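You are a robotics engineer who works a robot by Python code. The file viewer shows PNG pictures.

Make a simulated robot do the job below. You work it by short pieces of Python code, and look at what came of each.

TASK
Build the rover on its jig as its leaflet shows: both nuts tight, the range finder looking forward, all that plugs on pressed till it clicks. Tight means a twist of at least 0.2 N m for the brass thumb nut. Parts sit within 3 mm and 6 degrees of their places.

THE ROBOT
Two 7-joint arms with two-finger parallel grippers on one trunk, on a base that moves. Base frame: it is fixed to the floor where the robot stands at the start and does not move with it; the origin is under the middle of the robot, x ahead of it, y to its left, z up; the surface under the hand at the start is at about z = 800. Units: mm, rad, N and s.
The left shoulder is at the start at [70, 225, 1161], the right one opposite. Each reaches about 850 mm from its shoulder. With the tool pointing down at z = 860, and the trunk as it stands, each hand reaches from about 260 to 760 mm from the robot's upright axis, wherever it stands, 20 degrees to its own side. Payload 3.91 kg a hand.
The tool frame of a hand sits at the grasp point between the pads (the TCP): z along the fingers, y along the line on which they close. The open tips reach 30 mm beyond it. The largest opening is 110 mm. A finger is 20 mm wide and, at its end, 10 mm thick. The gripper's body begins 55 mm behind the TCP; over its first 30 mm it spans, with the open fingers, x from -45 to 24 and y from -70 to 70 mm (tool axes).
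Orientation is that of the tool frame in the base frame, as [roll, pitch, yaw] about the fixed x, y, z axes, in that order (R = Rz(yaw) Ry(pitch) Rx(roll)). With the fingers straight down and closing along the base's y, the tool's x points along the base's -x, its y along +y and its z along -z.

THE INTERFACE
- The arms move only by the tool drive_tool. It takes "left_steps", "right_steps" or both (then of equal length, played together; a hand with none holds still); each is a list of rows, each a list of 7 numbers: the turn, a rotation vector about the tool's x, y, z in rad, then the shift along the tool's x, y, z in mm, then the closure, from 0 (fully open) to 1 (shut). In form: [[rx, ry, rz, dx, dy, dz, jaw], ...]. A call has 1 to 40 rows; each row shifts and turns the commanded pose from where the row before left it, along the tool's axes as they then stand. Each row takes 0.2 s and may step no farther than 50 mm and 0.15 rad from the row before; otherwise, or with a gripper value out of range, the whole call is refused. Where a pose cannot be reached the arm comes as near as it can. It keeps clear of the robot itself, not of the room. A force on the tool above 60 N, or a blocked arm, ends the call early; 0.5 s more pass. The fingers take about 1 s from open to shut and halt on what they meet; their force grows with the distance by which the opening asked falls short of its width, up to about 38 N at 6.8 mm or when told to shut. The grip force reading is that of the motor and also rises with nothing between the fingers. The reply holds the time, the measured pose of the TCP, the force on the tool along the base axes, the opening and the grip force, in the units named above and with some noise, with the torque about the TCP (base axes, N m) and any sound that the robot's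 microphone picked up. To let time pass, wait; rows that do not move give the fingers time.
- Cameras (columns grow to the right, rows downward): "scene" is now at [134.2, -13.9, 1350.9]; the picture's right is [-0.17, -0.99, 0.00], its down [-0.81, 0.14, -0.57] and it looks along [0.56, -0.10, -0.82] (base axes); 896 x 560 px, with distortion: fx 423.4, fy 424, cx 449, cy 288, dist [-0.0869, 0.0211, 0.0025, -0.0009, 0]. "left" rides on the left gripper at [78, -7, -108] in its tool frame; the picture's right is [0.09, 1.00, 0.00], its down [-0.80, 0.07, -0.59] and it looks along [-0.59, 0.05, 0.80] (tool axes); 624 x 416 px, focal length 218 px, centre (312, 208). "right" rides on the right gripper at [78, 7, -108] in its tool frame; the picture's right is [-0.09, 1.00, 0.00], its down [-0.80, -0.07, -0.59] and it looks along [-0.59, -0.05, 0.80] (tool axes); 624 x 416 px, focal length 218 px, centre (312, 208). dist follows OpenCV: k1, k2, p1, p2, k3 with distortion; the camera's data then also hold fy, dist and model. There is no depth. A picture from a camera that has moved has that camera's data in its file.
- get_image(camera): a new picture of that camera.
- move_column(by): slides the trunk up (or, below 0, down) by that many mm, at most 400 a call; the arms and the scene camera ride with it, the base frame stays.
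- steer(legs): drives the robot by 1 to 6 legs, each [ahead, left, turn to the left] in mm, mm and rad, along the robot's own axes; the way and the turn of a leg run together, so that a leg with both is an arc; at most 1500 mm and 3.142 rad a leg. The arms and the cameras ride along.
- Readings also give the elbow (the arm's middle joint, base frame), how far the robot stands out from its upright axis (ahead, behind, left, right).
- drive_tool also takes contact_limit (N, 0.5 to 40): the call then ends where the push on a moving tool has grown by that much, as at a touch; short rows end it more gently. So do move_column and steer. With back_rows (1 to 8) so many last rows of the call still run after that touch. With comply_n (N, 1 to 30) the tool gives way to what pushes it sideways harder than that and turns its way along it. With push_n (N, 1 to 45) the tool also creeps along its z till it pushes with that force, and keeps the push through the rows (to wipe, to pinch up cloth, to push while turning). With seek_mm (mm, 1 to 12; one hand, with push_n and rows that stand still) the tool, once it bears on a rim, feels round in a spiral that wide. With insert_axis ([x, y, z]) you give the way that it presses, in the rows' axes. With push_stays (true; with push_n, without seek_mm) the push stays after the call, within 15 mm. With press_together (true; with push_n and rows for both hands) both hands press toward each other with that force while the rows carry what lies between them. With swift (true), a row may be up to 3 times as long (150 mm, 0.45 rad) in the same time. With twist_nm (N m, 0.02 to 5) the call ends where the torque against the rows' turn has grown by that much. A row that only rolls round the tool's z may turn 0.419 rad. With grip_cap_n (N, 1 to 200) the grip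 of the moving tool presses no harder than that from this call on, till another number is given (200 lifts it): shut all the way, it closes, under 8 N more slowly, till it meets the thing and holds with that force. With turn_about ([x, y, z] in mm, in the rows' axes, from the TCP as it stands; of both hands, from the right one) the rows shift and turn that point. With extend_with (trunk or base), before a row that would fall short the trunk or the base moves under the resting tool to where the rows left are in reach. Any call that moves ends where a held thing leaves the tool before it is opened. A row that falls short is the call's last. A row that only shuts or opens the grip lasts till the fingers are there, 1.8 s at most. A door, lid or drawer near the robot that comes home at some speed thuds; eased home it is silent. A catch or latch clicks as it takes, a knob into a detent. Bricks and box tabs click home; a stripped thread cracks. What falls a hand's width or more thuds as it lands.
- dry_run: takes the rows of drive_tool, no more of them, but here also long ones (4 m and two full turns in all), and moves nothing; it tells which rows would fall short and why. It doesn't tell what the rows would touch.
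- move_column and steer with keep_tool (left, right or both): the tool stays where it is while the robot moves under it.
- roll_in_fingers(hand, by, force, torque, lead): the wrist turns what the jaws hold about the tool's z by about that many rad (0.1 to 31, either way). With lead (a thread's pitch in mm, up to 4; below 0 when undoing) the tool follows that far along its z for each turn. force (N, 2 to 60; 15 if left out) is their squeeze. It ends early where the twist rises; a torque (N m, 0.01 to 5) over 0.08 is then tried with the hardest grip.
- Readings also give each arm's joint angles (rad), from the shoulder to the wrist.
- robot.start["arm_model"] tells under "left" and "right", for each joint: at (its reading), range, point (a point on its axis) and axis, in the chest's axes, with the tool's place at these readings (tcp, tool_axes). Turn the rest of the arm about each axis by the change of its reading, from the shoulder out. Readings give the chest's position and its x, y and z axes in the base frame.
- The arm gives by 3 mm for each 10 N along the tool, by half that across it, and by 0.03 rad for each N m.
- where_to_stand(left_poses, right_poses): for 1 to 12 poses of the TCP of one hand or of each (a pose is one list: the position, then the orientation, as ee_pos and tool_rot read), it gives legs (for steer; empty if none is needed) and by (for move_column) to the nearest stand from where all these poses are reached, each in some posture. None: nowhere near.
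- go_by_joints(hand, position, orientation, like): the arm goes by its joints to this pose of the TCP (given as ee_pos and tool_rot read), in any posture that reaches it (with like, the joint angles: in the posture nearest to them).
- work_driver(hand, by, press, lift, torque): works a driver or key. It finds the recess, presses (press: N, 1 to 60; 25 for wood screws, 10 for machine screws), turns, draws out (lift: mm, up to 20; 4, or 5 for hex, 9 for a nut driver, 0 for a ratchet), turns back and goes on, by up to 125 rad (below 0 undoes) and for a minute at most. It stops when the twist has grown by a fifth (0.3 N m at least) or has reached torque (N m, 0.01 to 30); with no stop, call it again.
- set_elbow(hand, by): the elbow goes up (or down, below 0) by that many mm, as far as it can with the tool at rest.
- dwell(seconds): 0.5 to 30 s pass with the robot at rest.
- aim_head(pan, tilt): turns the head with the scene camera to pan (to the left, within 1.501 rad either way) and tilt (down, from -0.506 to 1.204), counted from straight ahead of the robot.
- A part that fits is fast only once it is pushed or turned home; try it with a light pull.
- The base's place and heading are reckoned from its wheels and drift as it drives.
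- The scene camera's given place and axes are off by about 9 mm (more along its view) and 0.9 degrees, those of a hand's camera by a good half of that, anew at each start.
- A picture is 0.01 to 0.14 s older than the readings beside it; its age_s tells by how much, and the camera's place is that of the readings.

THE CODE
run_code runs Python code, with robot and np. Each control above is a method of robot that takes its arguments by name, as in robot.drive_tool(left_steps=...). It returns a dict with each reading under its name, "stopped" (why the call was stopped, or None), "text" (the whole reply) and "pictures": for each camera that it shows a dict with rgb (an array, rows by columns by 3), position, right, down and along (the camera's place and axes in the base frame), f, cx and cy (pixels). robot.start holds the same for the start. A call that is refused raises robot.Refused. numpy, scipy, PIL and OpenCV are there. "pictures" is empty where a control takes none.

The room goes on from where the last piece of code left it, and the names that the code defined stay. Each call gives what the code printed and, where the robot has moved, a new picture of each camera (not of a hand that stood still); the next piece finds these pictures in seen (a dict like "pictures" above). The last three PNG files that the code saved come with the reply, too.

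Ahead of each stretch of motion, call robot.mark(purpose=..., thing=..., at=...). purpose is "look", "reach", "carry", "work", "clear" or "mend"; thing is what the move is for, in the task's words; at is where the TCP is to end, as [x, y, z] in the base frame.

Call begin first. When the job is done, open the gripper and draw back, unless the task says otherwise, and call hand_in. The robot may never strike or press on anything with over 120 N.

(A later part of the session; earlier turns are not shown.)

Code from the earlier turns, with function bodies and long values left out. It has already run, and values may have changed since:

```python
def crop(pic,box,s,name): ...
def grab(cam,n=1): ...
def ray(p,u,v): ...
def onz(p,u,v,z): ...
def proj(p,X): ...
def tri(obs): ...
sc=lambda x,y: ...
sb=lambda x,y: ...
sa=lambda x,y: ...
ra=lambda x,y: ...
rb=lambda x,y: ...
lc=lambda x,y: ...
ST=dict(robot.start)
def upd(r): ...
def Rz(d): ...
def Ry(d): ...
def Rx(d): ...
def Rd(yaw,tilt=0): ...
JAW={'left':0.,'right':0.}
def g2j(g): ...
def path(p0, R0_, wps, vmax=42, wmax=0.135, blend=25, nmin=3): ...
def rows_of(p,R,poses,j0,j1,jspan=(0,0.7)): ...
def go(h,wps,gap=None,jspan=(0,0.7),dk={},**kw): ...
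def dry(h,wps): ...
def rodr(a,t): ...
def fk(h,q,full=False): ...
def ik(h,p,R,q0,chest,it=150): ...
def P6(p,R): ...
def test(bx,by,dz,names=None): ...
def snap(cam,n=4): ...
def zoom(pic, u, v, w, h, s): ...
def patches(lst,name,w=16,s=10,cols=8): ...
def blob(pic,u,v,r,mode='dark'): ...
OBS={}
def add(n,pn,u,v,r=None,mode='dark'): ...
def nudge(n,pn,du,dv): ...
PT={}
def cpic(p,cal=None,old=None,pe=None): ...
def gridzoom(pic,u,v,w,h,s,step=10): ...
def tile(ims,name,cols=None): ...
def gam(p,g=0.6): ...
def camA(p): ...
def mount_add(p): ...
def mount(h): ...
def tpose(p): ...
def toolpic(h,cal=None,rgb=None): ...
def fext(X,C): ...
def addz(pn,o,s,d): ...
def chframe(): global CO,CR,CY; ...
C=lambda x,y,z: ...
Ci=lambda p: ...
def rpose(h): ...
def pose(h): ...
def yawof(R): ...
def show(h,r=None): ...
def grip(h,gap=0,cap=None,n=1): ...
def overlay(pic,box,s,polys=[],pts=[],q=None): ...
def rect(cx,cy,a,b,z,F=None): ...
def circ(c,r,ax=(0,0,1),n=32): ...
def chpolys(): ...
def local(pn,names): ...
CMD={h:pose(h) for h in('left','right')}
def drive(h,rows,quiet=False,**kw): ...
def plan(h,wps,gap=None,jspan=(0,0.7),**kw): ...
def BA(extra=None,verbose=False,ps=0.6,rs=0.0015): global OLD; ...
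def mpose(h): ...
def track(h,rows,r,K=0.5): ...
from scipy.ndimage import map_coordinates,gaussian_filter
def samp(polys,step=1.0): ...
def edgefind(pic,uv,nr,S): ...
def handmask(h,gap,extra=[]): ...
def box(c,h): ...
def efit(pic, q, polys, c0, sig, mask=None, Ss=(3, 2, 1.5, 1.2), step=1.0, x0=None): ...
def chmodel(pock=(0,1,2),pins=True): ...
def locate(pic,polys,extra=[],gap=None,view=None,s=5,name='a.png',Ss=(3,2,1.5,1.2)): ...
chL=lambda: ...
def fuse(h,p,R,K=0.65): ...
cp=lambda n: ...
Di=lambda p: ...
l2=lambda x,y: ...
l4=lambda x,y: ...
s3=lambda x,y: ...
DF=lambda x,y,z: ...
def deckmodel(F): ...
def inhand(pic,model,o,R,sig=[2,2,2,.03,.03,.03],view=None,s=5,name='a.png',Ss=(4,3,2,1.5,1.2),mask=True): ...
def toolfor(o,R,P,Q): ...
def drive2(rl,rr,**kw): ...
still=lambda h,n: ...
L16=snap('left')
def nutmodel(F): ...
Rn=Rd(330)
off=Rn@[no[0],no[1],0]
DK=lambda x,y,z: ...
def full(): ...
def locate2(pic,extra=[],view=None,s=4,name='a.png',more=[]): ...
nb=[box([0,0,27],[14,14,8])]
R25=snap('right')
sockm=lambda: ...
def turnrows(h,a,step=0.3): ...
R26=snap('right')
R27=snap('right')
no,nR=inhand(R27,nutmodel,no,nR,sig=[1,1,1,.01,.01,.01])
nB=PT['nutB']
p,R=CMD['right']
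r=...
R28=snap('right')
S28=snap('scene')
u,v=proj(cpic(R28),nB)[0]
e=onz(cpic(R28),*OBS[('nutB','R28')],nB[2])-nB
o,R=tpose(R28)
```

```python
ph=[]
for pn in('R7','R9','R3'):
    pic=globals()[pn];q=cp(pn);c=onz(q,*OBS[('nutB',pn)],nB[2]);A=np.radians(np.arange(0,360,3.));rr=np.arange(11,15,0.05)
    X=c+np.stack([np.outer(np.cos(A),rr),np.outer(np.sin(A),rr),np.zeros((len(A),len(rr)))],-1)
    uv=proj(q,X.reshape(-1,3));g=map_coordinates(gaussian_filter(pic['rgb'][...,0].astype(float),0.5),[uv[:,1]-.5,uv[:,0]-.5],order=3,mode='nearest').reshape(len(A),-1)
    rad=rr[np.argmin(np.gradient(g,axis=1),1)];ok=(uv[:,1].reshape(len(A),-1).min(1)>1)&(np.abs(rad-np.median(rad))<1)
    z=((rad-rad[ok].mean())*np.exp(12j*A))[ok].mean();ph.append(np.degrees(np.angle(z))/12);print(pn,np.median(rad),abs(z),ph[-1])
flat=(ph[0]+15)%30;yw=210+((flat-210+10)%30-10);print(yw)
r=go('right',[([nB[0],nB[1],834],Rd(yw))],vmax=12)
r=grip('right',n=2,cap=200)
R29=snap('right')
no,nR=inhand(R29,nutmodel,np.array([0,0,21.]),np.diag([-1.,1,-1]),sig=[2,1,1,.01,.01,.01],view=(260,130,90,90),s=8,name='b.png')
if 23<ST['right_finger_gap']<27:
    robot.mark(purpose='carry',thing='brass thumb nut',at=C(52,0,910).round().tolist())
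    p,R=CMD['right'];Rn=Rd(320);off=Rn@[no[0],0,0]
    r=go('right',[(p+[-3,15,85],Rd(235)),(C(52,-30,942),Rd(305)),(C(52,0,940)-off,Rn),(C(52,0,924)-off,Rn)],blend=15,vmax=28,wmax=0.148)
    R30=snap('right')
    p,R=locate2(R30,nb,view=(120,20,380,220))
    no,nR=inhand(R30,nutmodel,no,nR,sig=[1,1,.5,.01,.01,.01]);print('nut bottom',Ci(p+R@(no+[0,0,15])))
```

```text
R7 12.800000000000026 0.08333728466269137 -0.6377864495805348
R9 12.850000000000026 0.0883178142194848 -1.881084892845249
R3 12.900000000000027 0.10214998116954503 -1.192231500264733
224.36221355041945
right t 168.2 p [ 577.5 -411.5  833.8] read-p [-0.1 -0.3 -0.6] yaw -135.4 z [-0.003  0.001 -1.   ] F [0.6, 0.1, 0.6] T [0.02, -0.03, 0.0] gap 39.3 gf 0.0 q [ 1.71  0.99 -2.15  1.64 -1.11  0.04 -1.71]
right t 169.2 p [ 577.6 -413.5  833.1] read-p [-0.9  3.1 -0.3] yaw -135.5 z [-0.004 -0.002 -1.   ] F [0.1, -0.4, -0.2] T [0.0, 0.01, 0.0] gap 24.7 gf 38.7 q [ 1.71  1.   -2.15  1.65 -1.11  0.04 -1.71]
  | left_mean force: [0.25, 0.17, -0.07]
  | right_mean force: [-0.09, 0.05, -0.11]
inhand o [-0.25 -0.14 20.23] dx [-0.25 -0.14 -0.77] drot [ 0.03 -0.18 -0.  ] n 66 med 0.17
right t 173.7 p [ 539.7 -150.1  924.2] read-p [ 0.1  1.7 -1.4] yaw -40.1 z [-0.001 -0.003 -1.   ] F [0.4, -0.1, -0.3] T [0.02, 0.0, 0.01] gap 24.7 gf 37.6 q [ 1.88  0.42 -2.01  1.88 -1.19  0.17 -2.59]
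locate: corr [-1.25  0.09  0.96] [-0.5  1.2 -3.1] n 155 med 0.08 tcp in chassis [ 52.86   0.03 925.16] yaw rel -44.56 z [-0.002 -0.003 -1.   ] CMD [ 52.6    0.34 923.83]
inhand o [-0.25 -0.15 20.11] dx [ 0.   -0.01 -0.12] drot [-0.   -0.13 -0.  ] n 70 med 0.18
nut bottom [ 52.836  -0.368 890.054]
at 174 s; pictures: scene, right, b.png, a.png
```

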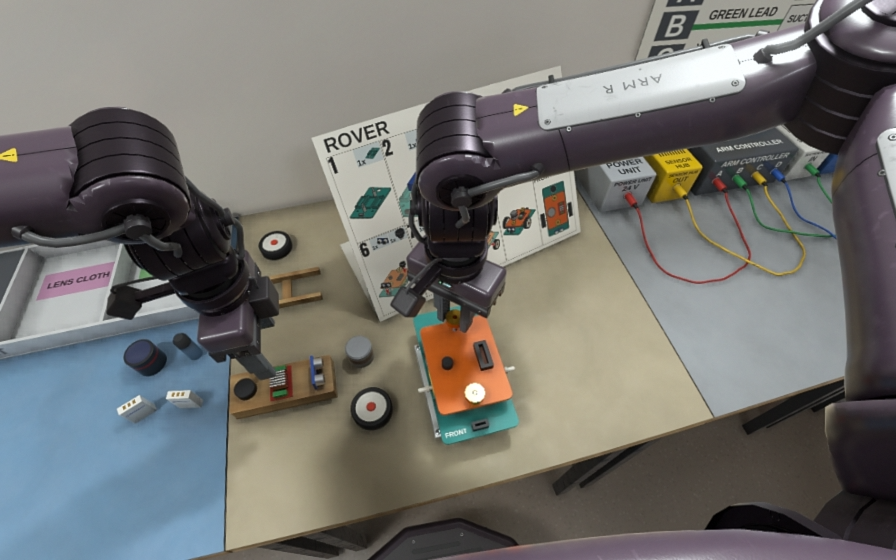

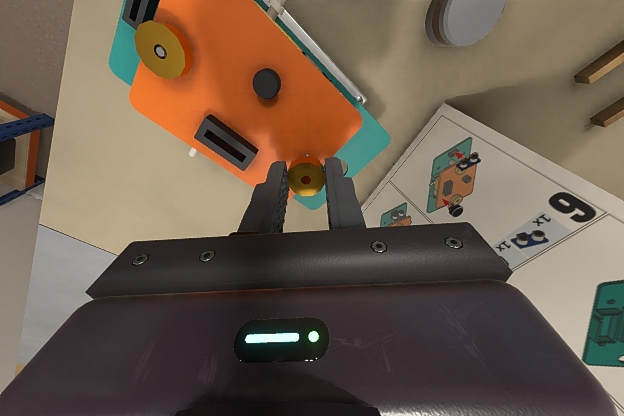

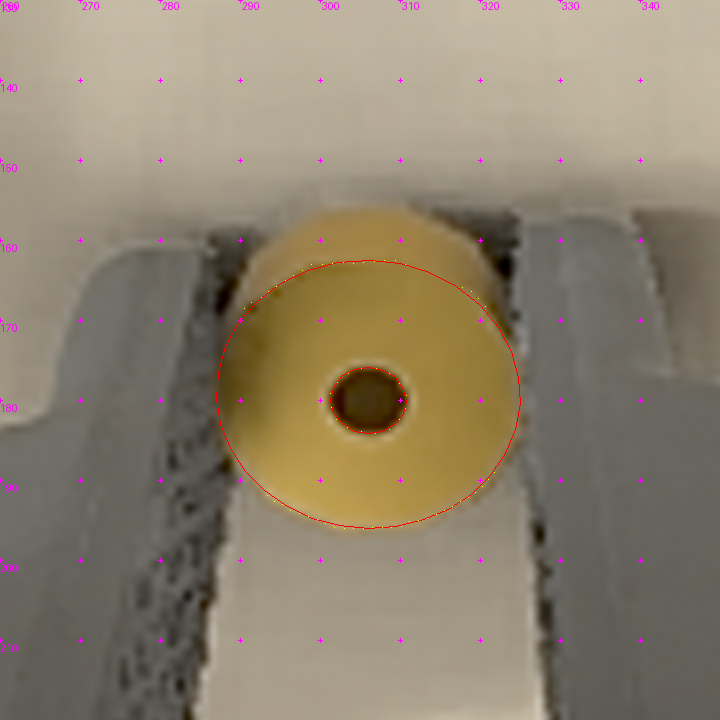

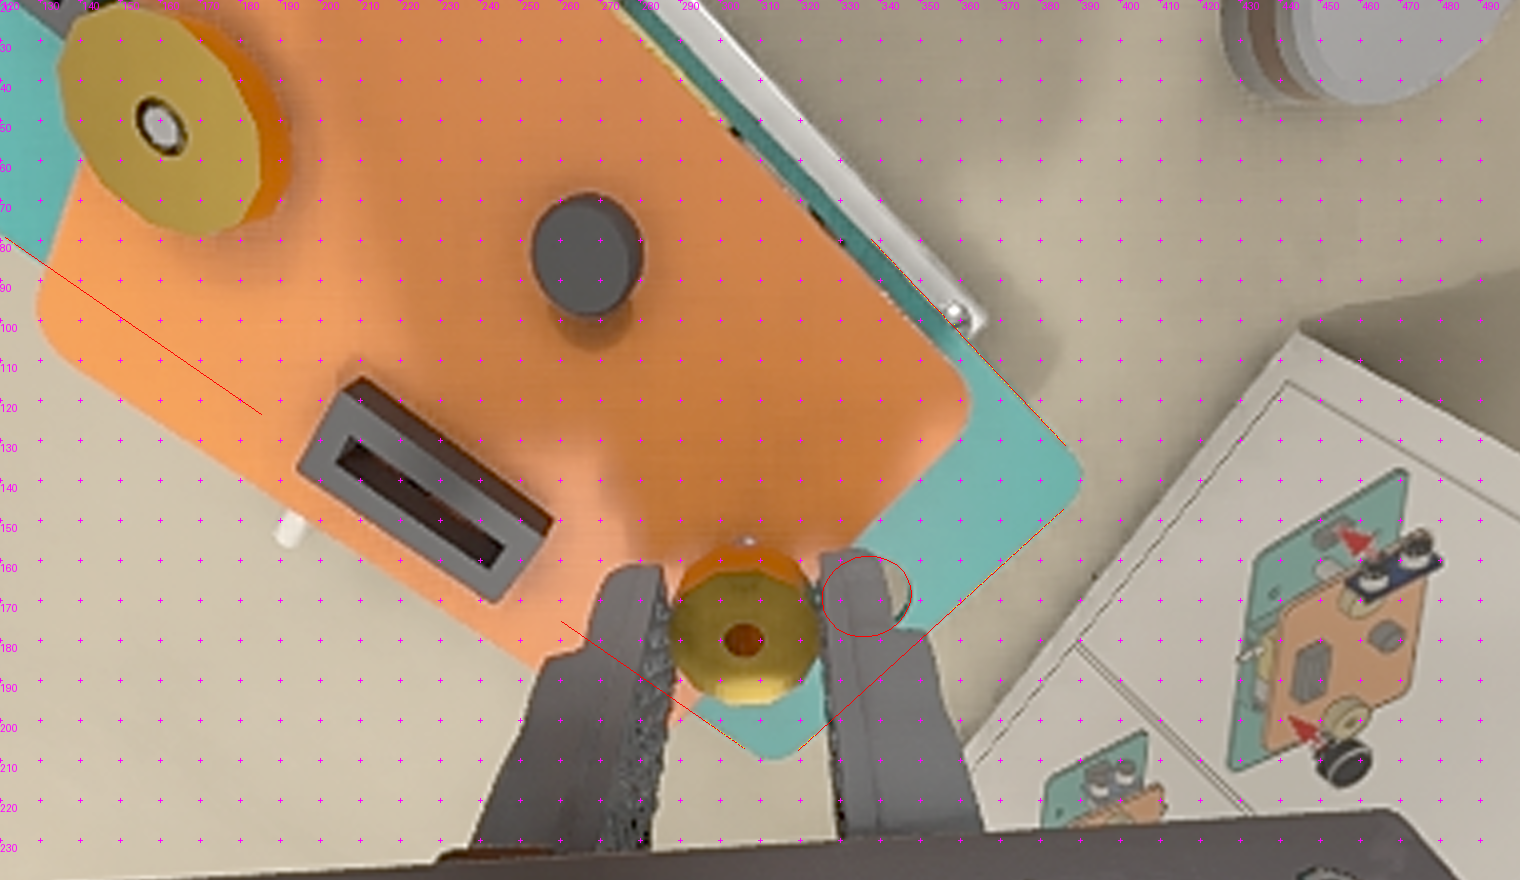

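```python
fuse('right',p,R)
r=go('right',[(C(52,0,921)-off,Rn),(C(52,0,906)-off,Rn)],vmax=2,blend=0.5,dk=dict(contact_limit=4))
R31=snap('right')
p,R=locate2(R31,nb);zb=Ci(p+R@(no+[0,0,15]));print('nut bottom',zb)
if zb[2]<877.5:
    robot.mark(purpose='work',thing='brass thumb nut',at=C(52,0,906).round().tolist())
    r=drive('right',turnrows('right',4.9),push_n=4,twist_nm=0.25)
    R32=snap('right')
    p,R=locate2(R32,nb,view=(170,30,280,200),s=5)
    no,nR=inhand(R32,nutmodel,no,nR,sig=[1,1,.5,.01,.01,.01])
    print('nut bottom',Ci(p+R@(no+[0,0,15])))
```

```text
right t 176.3 p [ 538.1 -150.6  909.2] read-p [ 1.   1.  -0.8] yaw -40.2 z [-0.001 -0.002 -1.   ] F [-0.3, 0.1, -1.2] T [0.04, 0.04, -0.04] gap 24.7 gf 37.7 q [ 1.85  0.42 -2.03  1.87 -1.17  0.14 -2.59]
  STOPPED: stopped in row 11 (right hand): the force on the tool changed by as much as was asked; the commanded pose now lies on the row's line, as far along as the tool got
  | stopped in row 11 (right hand): the force on the tool changed by as much as was asked; the commanded pose now lies on the row's line, as far along as the tool got
locate: corr [-0.62  1.02  1.04] [-0.5  0.9 -0.7] n 151 med 0.08 tcp in chassis [ 51.91   0.5  910.29] yaw rel -44.47 z [-0.002 -0.002 -1.   ] CMD [ 52.98  -0.11 908.82]
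nut bottom [ 51.912   0.148 875.183]
right t 180.3 p [ 538.7 -149.1  908.7] read-p [-1.  -0.3 -0.6] yaw 39.4 z [-0.    -0.003 -1.   ] F [-0.2, -2.8, 2.0] T [0.03, -0.03, 0.03] gap 24.7 gf 37.8 q [ 1.54  0.49 -1.65  1.81 -1.48 -0.06  2.2 ]
locate: corr [-0.75 -0.94 -0.1 ] [-0.4  0.6 -1.1] n 61 med 0.08 tcp in chassis [ 52.36  -0.03 908.57] yaw rel 35.06 z [-0.001 -0.003 -1.   ] CMD [ 52.65   0.75 908.39]
inhand o [ 0.04  0.01 19.98] dx [ 0.29  0.16 -0.13] drot [ 0.02 -0.2  -0.  ] n 71 med 0.18
nut bottom [ 52.281  -0.153 873.596]
at 180 s; pictures: scene, right, a.png
```

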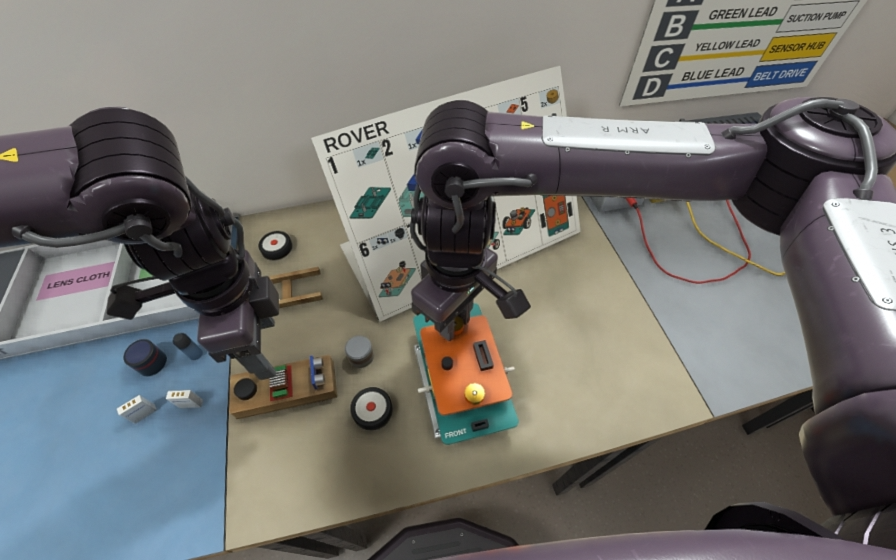

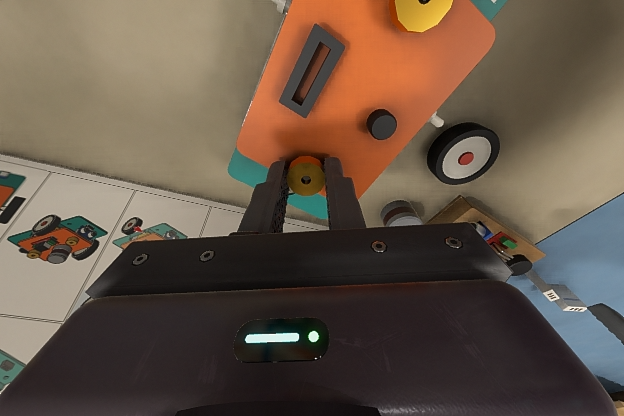

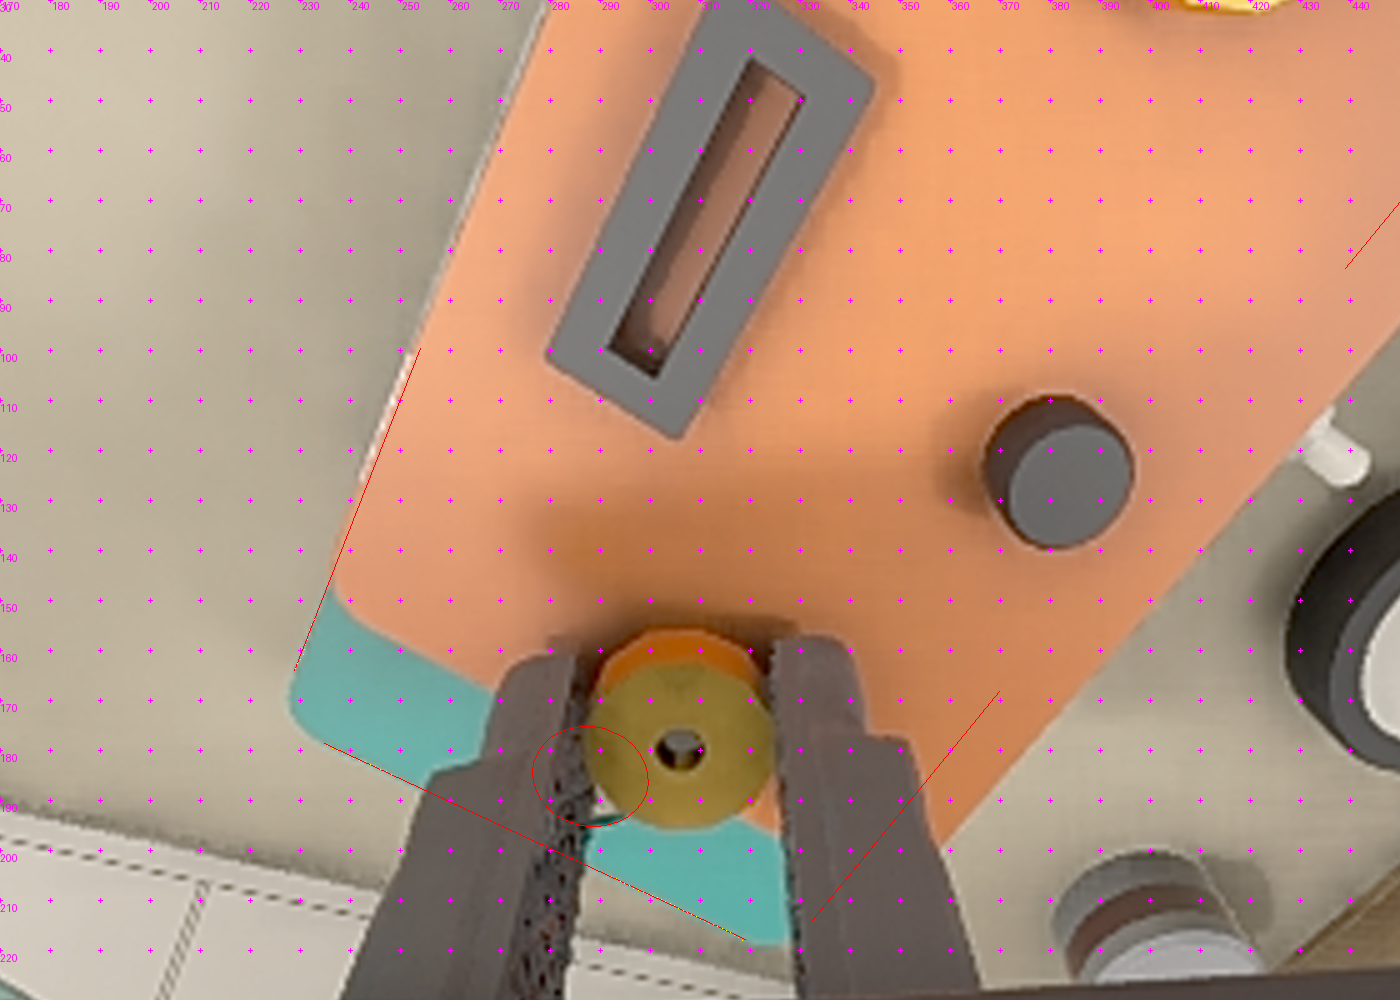

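```python
r=upd(robot.roll_in_fingers(hand='right',by=31,force=15,torque=0.35,lead=0.8));show('right',r)
CMD['right']=mpose('right');JAW['right']=g2j(ST['right_finger_gap'])
R33=snap('right')
p,R=locate2(R33,nb,view=(170,30,280,200),s=5)
no,nR=inhand(R33,nutmodel,no,nR,sig=[1,1,1,.01,.01,.01])
print('nut top',Ci(p+R@(no)))
tile([gridzoom(L16,265,25,100,180,7)],'b.png')
```

```text
right t 244.4 p [ 539.7 -151.9  907.3] read-p [-0.5  3.1 -1.1] yaw 92.6 z [ 0.    -0.018 -1.   ] F [-1.2, 0.4, 0.2] T [-0.02, 0.05, 0.01] gap 39.5 gf 0.0 q [ 1.56  0.48 -1.68  1.81 -1.48 -0.05  1.28]
  STOPPED: the twist at the wrist rose to the torque asked for
  | left_mean force: [-0.16, 0.07, 0.04]
  | right_mean force: [-0.03, 0.34, -0.59]
  | fingers rolled: 21.974
  | strokes: 10
locate: corr [-1.78  1.42  1.19] [-0.2  1.   0.9] n 287 med 0.17 tcp in chassis [ 52.31  -0.45 908.51] yaw rel 88.43 z [-0.001 -0.018 -1.   ] CMD [ 53.82  -0.43 906.76]
inhand o [ 0.81  0.14 20.  ] dx [0.76 0.13 0.02] drot [ 0.02 -0.15 -0.  ] n 106 med 0.16
nut top [ 52.101  -1.606 888.529]
at 244 s; pictures: scene, right, a.png, b.png
```

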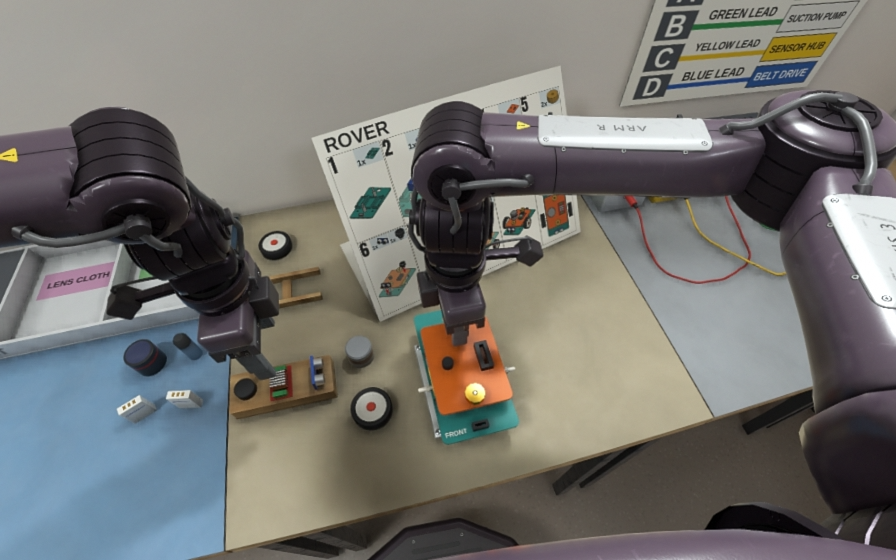

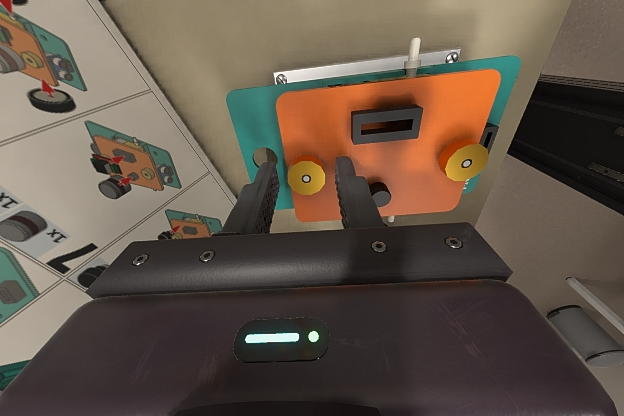

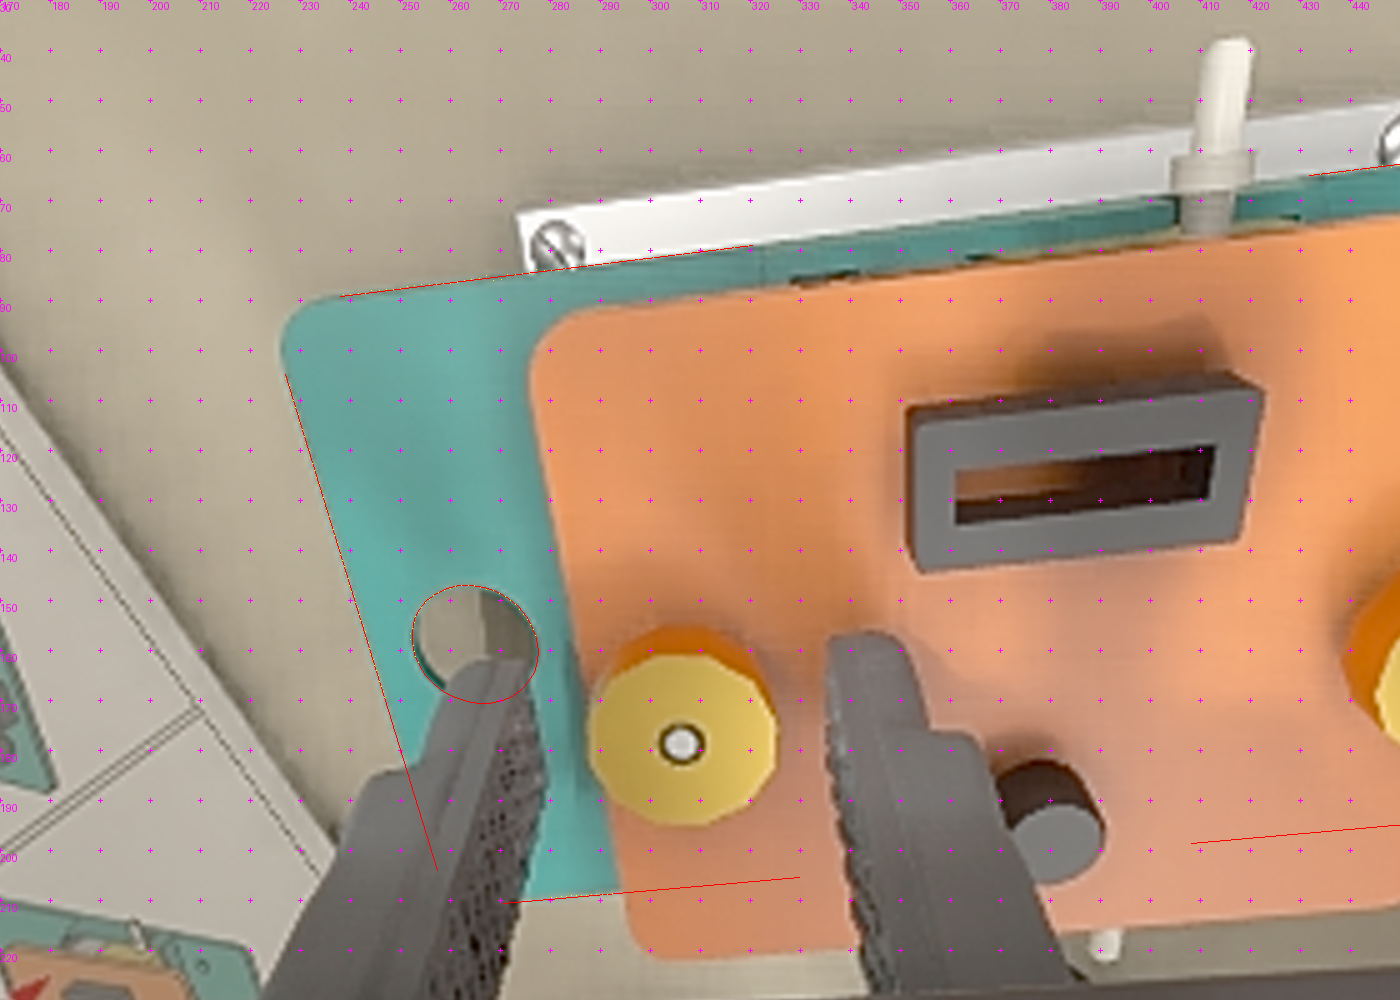

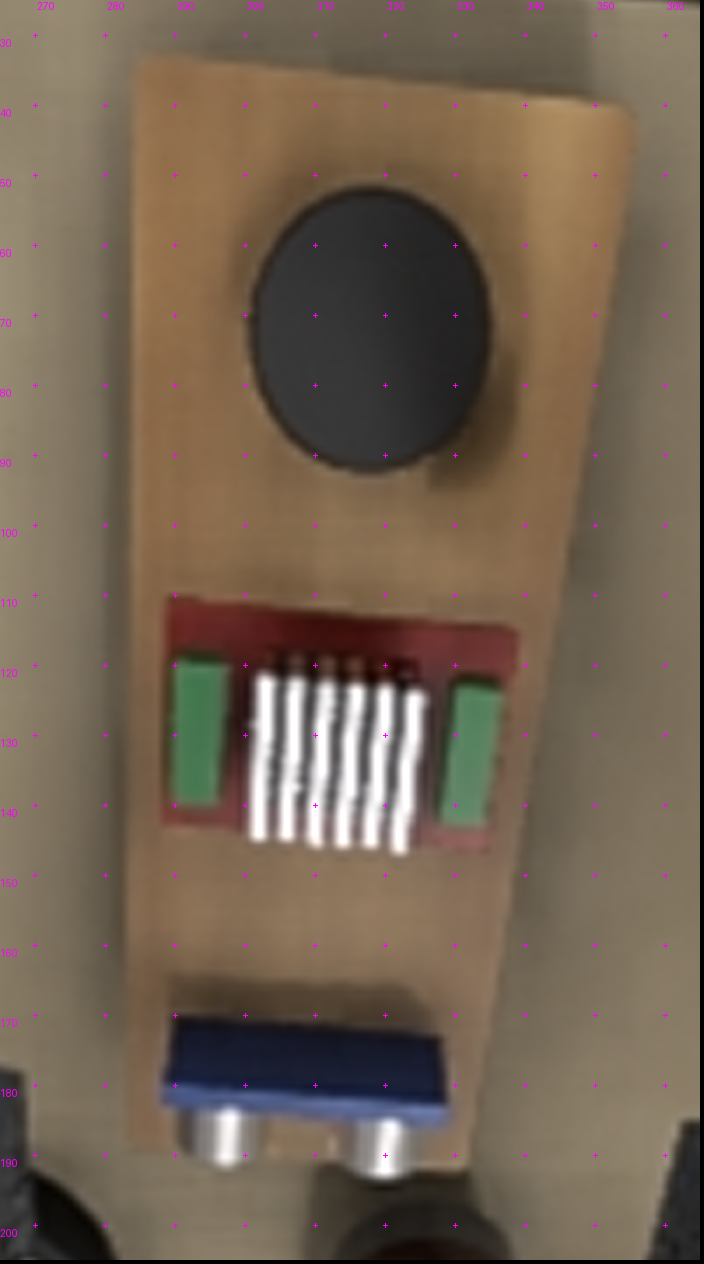

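```python
addz('L16',(265,25),7,dict(rfN=(163,1096),rfF=(449,1115),rfbN=(174,1016),rfbF=(441,1036),pc0=(166,596),pc1=(519,628),pc2=(489,853),pc3=(162,824),hs=(335,763),gN=(198,733),gF=(472,753),cas=(370,334),rk0=(133,55),rk1=(637,103)))
addz('L4',(240,80),9,dict(rfN=(226,397),rfF=(320,740),rfbN=(278,347),rfbF=(357,675),pc0=(767,241),pc1=(811,627),pc2=(588,660),pc3=(520,283),hs=(675,499),gN=(650,323),gF=(695,623),rk0=(1250,112),rk1=(1240,585),rk3=(68,317),cas=(1062,413)))
addz('S3',(220,340),9,dict(rfN=(828,392),rfF=(812,136),pc0=(441,551),pc3=(645,506),pc2=(631,223),hs=(506,345),gN=(524,479),gF=(520,252),rk0=(76,658),rk3=(1016,456),cas=(209,428)))
add('wh2','L16',576,140,10,'red');add('dhL','L10',244.8,135.7,7);add('dhR','L10',385.7,147.2,7)
BA(fext,['rfN','rfF','rfbN','rfbF','pc0','pc1','pc2','pc3','hs','gN','gF','cas','rk0','rk1','rk3','wh2','wh1','lid','studF','studR','hole'])
rf=(PT['rfN']+PT['rfF'])/2;d=PT['rfF']-PT['rfN'];rfy=np.degrees(np.arctan2(d[1],d[0]));print(rf,np.linalg.norm(d),rfy)
p,R=CMD['right'];wr=[(p+[0,0,42],Rd(92)),([500,-260,945],Rd(92,-20)),([455,-295,905],Rd(94,-40))]
a=dry('right',wr)
if 'every row' in a['text']:
    robot.mark(purpose='reach',thing='range finder',at=[*rf[:2].round(),868])
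    r=drive2(still('left',4)+plan('left',[([rf[0],rf[1],920],Rd(rfy-90)),([rf[0],rf[1],rf[2]+44],Rd(rfy-90))],vmax=20),plan('right',wr,gap=90,jspan=(0.3,0.9),blend=18))
    L17=snap('left');R34=snap('right')
    overlay(L17,(250,90,140,130),8,[],[PT[n] for n in('rfN','rfF','rfbN','rfbF','pc0','pc1','pc2','pc3','hs','gN','gF')]).save('a.png')
    gridzoom(gam(R34),210,140,200,100,7).rotate(180).save('b.png')
```

```text
scene [ 4.385 -5.739 -1.316] [ 0.053  0.029 -0.09 ] sd [1.2 1.3 0.6] [0.13 0.1  0.08]
left [-1.48  -7.544  5.858] [ 0.486 -0.139 -0.007] sd [0.4 0.4 0.5] [0.13 0.1  0.08]
right [3.454 5.363 6.404] [-0.026  0.174 -0.377] sd [0.2 0.3 0.4] [0.09 0.06 0.06]
cas [512.2 160.9 835. ] [0.5 0.4 0.8]
gF [536.  113.  833.7] [0.6 0.4 1.1]
gN [496.9 109.9 834.4] [0.5 0.4 1.1]
hole [ 574.2 -147.2  842.6] [0.4 0.4 0.6]
hs [516.3 111.4 842.3] [0.5 0.4 1. ]
lid [553.3  -4.5 829.1] [0.4 0.4 0.6]
pc0 [490.2 125.3 826.6] [0.5 0.4 1.1]
pc1 [539.4 129.3 828.9] [0.7 0.6 2.1]
pc2 [542.5  97.1 827.2] [0.6 0.4 1.1]
pc3 [492.8  93.4 826.3] [0.5 0.5 1.1]
rfF [542.8  61.9 846.7] [0.5 0.5 1. ]
rfN [498.2  58.6 847.1] [0.5 0.5 1. ]
rfbF [541.9  65.1 827.3] [0.7 0.8 1.9]
rfbN [497.8  62.1 827.6] [0.5 0.7 1.7]
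rk0 [480.7 183.  826.9] [0.5 0.5 1.2]
rk1 [539.4 188.1 826.9] [0.7 0.5 2.1]
rk3 [492.9  34.9 822.6] [0.6 0.5 1.3]
studF [ 434.2 -157.4  884.6] [0.4 0.4 0.6]
studR [ 537.7 -149.8  883.5] [0.3 0.3 0.6]
wh1 [463.4 -16.1 818.3] [0.4 0.4 0.6]
wh2 [804.4 143.3 817.3] [1.2 0.6 1.3]
rms 0.21264334735737092
 big bat0 R2 [-0.865  0.245]
[520.469  60.234 846.923] 44.693329980835166 4.1942255191417095
every row is in reach
left t 247.4 p [520.6  60.1 890.5] read-p [ 1.4 -0.3 -0.9] yaw -85.5 z [ 0.002 -0.007 -1.   ] F [1.0, -0.1, -0.2] T [-0.01, -0.01, -0.02] gap 62.5 gf 0.0 q [ 1.84  0.6  -2.09  1.98 -1.14  0.06  1.41]
right t 247.4 p [ 453.8 -296.9  906.1] read-p [ 1.8  0.1 -1.5] yaw 94.2 z [-0.044  0.642 -0.765] F [-1.1, -0.1, 0.5] T [0.01, 0.02, 0.0] gap 89.3 gf 0.0 q [ 1.58  1.49 -1.92  2.13 -0.91  0.42  0.58]
at 247 s; pictures: scene, right, left, a.png, b.png
```

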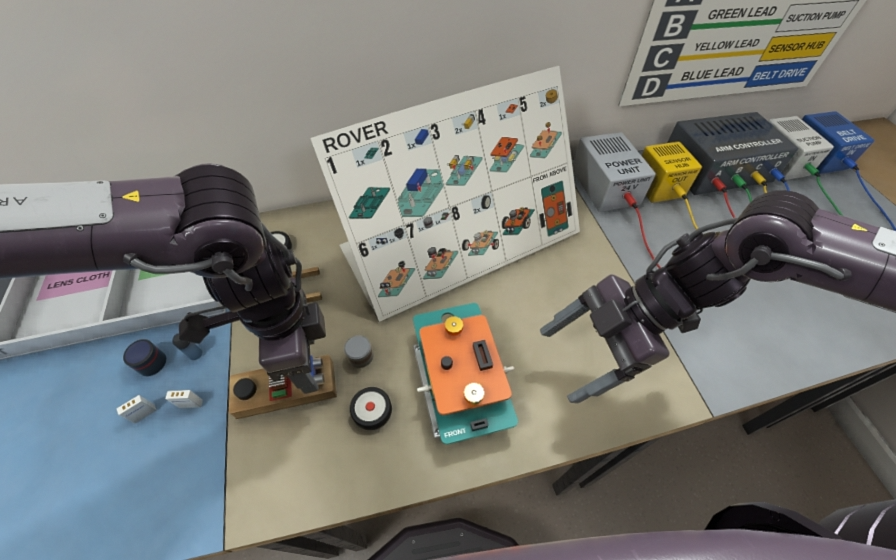

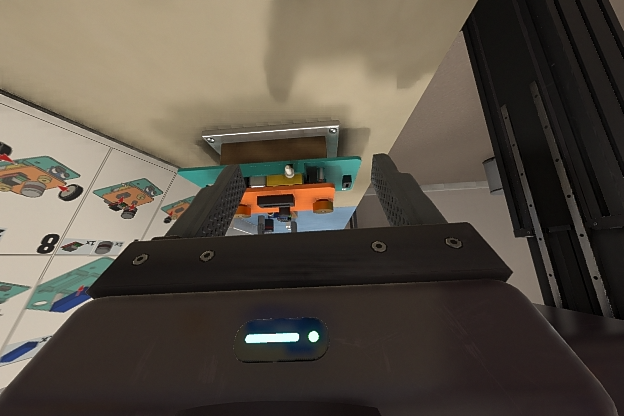

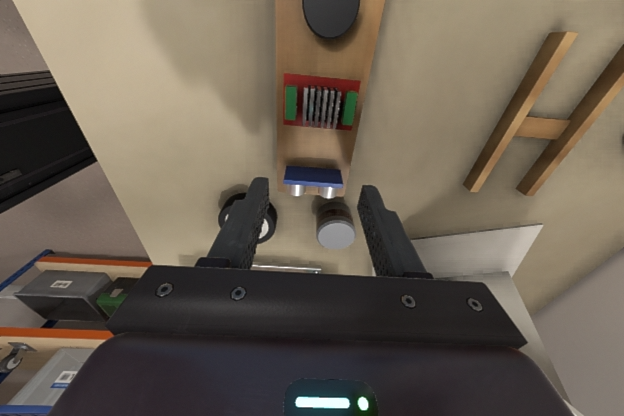

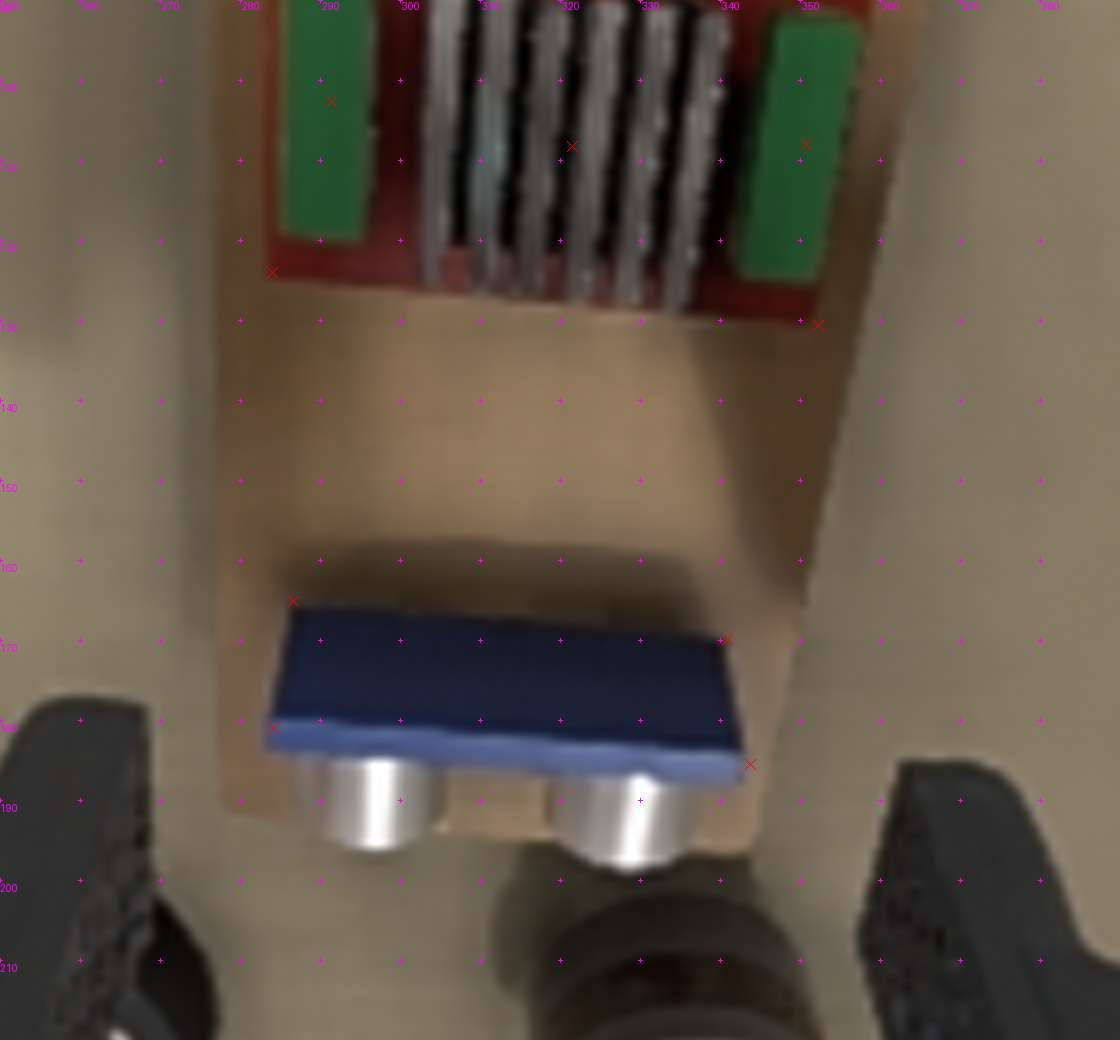

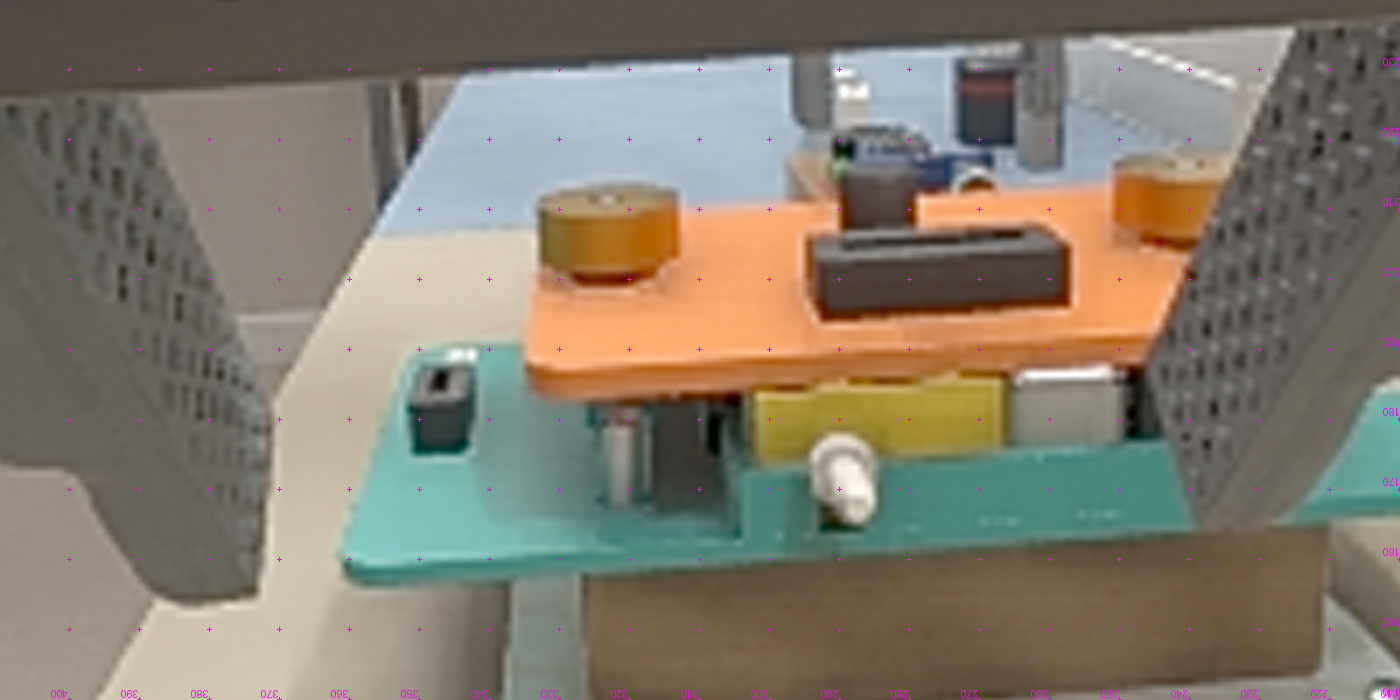

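```python
addz('L17',(250,90),8,dict(rfN=(266,733),rfF=(744,768),rfbN=(293,607),rfbF=(722,639),pc3=(264,279),pc2=(815,329)))
e=local('L17',['rfN','rfF','rfbN','rfbF']).mean(0);o,R=tpose(L17);print(e);fuse('left',o-e,R)
Rr=Rd(rfy-90)
r=go('left',[([rf[0],rf[1],861],Rr)],gap=57,vmax=12)
r=grip('left',n=2)
L18=snap('left')
robot.mark(purpose='carry',thing='range finder',at=C(-84,0,889).round().tolist())
p,R=CMD['left']
r=go('left',[(p+[0,0,24],R)],vmax=5,dk=dict(contact_limit=12))
L19=snap('left')
tile([gridzoom(gam(L18),265,160,100,70,7),gridzoom(gam(L19),265,160,100,70,7)],'a.png')
```

```text
[-0.442 -0.411  0.   ]
left t 248.9 p [518.4  60.  859.3] read-p [2.  1.4 0.5] yaw -86.0 z [-0.001 -0.004 -1.   ] F [0.2, 0.2, 0.6] T [-0.02, -0.02, -0.03] gap 56.7 gf 0.0 q [ 1.78  0.58 -2.13  1.94 -1.09  0.01  1.39]
left t 250.3 p [520.1  60.4 860.4] read-p [-1.1  1.1  0.2] yaw -86.1 z [-0.003 -0.001 -1.   ] F [-0.6, -0.6, 0.7] T [-0.01, -0.04, 0.02] gap 43.9 gf 38.4 q [ 1.78  0.57 -2.13  1.94 -1.09  0.01  1.39]
  | left_mean force: [-0.14, -0.21, 0.75]
  | right_mean force: [-0.07, 0.07, 0.11]
left t 252.4 p [519.1  60.5 885.3] read-p [ 2.8  1.  -0.9] yaw -86.1 z [-0.003 -0.    -1.   ] F [0.4, -0.5, 0.8] T [0.01, -0.03, 0.01] gap 43.9 gf 38.3 q [ 1.83  0.59 -2.1   1.97 -1.14  0.05  1.4 ]
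at 252 s; pictures: scene, left, a.png
```

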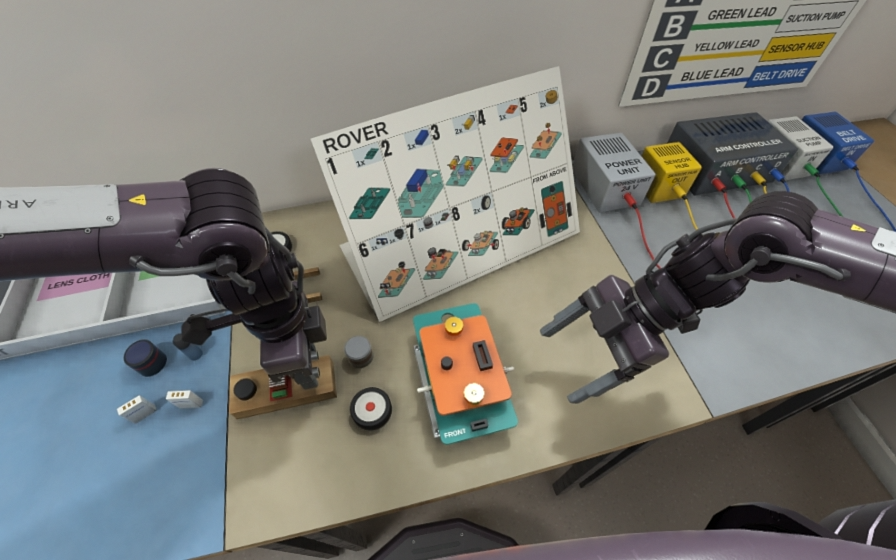

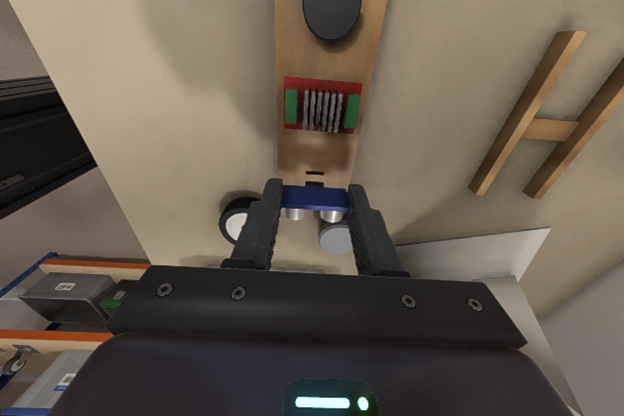

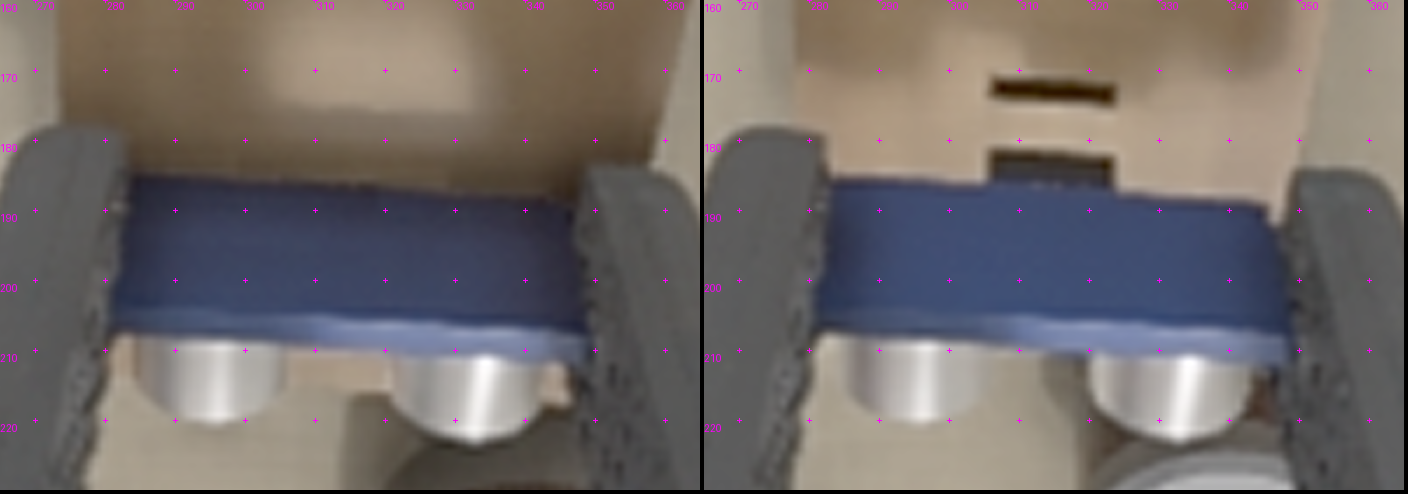

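```python
tp=toolpic('left');f=lambda x,y,z:onz(tp,265+x/7,160+y/7,z).round(2)
print('top',f(112,304,13.6),f(587,327,13.6),f(111,332,13.6),f(586,365,13.6))
for z in(33.6,35.6): print('bot',f(128,176,z),f(565,205,z))
for z in(42,44,46): print('plug',f(286,149,z),f(410,157,z))
p,R=CMD['left'];Rq=Rd(CY-180)
w=[(p+[-8,-10,35],Rd(-95)),(C(-88,50,930),Rd(-160)),(C(-84,0,928),Rq),(C(-84,0,903),Rq)]
a=dry('left',w)
if 'every row' in a['text']:
    r=go('left',w,blend=18,vmax=28)
    L20=snap('left');R35=snap('right');S35=snap('scene')
    rfb=[box([-4,0,28],[9,24,16])]
    p,R=locate2(L20,rfb,view=(170,30,280,200),s=5)
    tile([gridzoom(gam(R35),315,160,60,70,10).rotate(180),gridzoom(gam(S35),450,385,65,70,10)],'b.png')
```

```text
top [  1.12 -21.5   13.6 ] [ 2.33 21.49 13.6 ] [ -2.   -21.59  13.6 ] [-1.94 22.2  13.6 ]
bot [  2.74 -22.25  33.6 ] [ 3.21 21.8  33.6 ]
bot [  1.56 -22.46  35.6 ] [ 2.04 22.26 35.6 ]
plug [ 2.5  -6.63 42.  ] [ 2.68  6.44 42.  ]
plug [ 1.39 -6.6  44.  ] [ 1.58  6.66 44.  ]
plug [ 0.28 -6.57 46.  ] [ 0.47  6.87 46.  ]
every row is in reach
left t 256.0 p [ 399.9 -161.2  901.9] read-p [0.2 0.2 0.3] yaw -175.6 z [-0.001  0.001 -1.   ] F [1.4, 0.1, 0.0] T [-0.02, -0.03, -0.01] gap 43.9 gf 37.6 q [ 1.91 -0.15 -1.96  1.89 -1.05  0.18  0.53]
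locate: corr [ 0.   -0.04  0.61] [-0.1 -0.   0. ] n 10 med 0.47 tcp in chassis [-86.19  -0.86 902.55] yaw rel -179.90 z [-0.001  0.001 -1.   ] CMD [-84.68  -0.24 902.69]
at 256 s; pictures: scene, left, a.png, b.png
```

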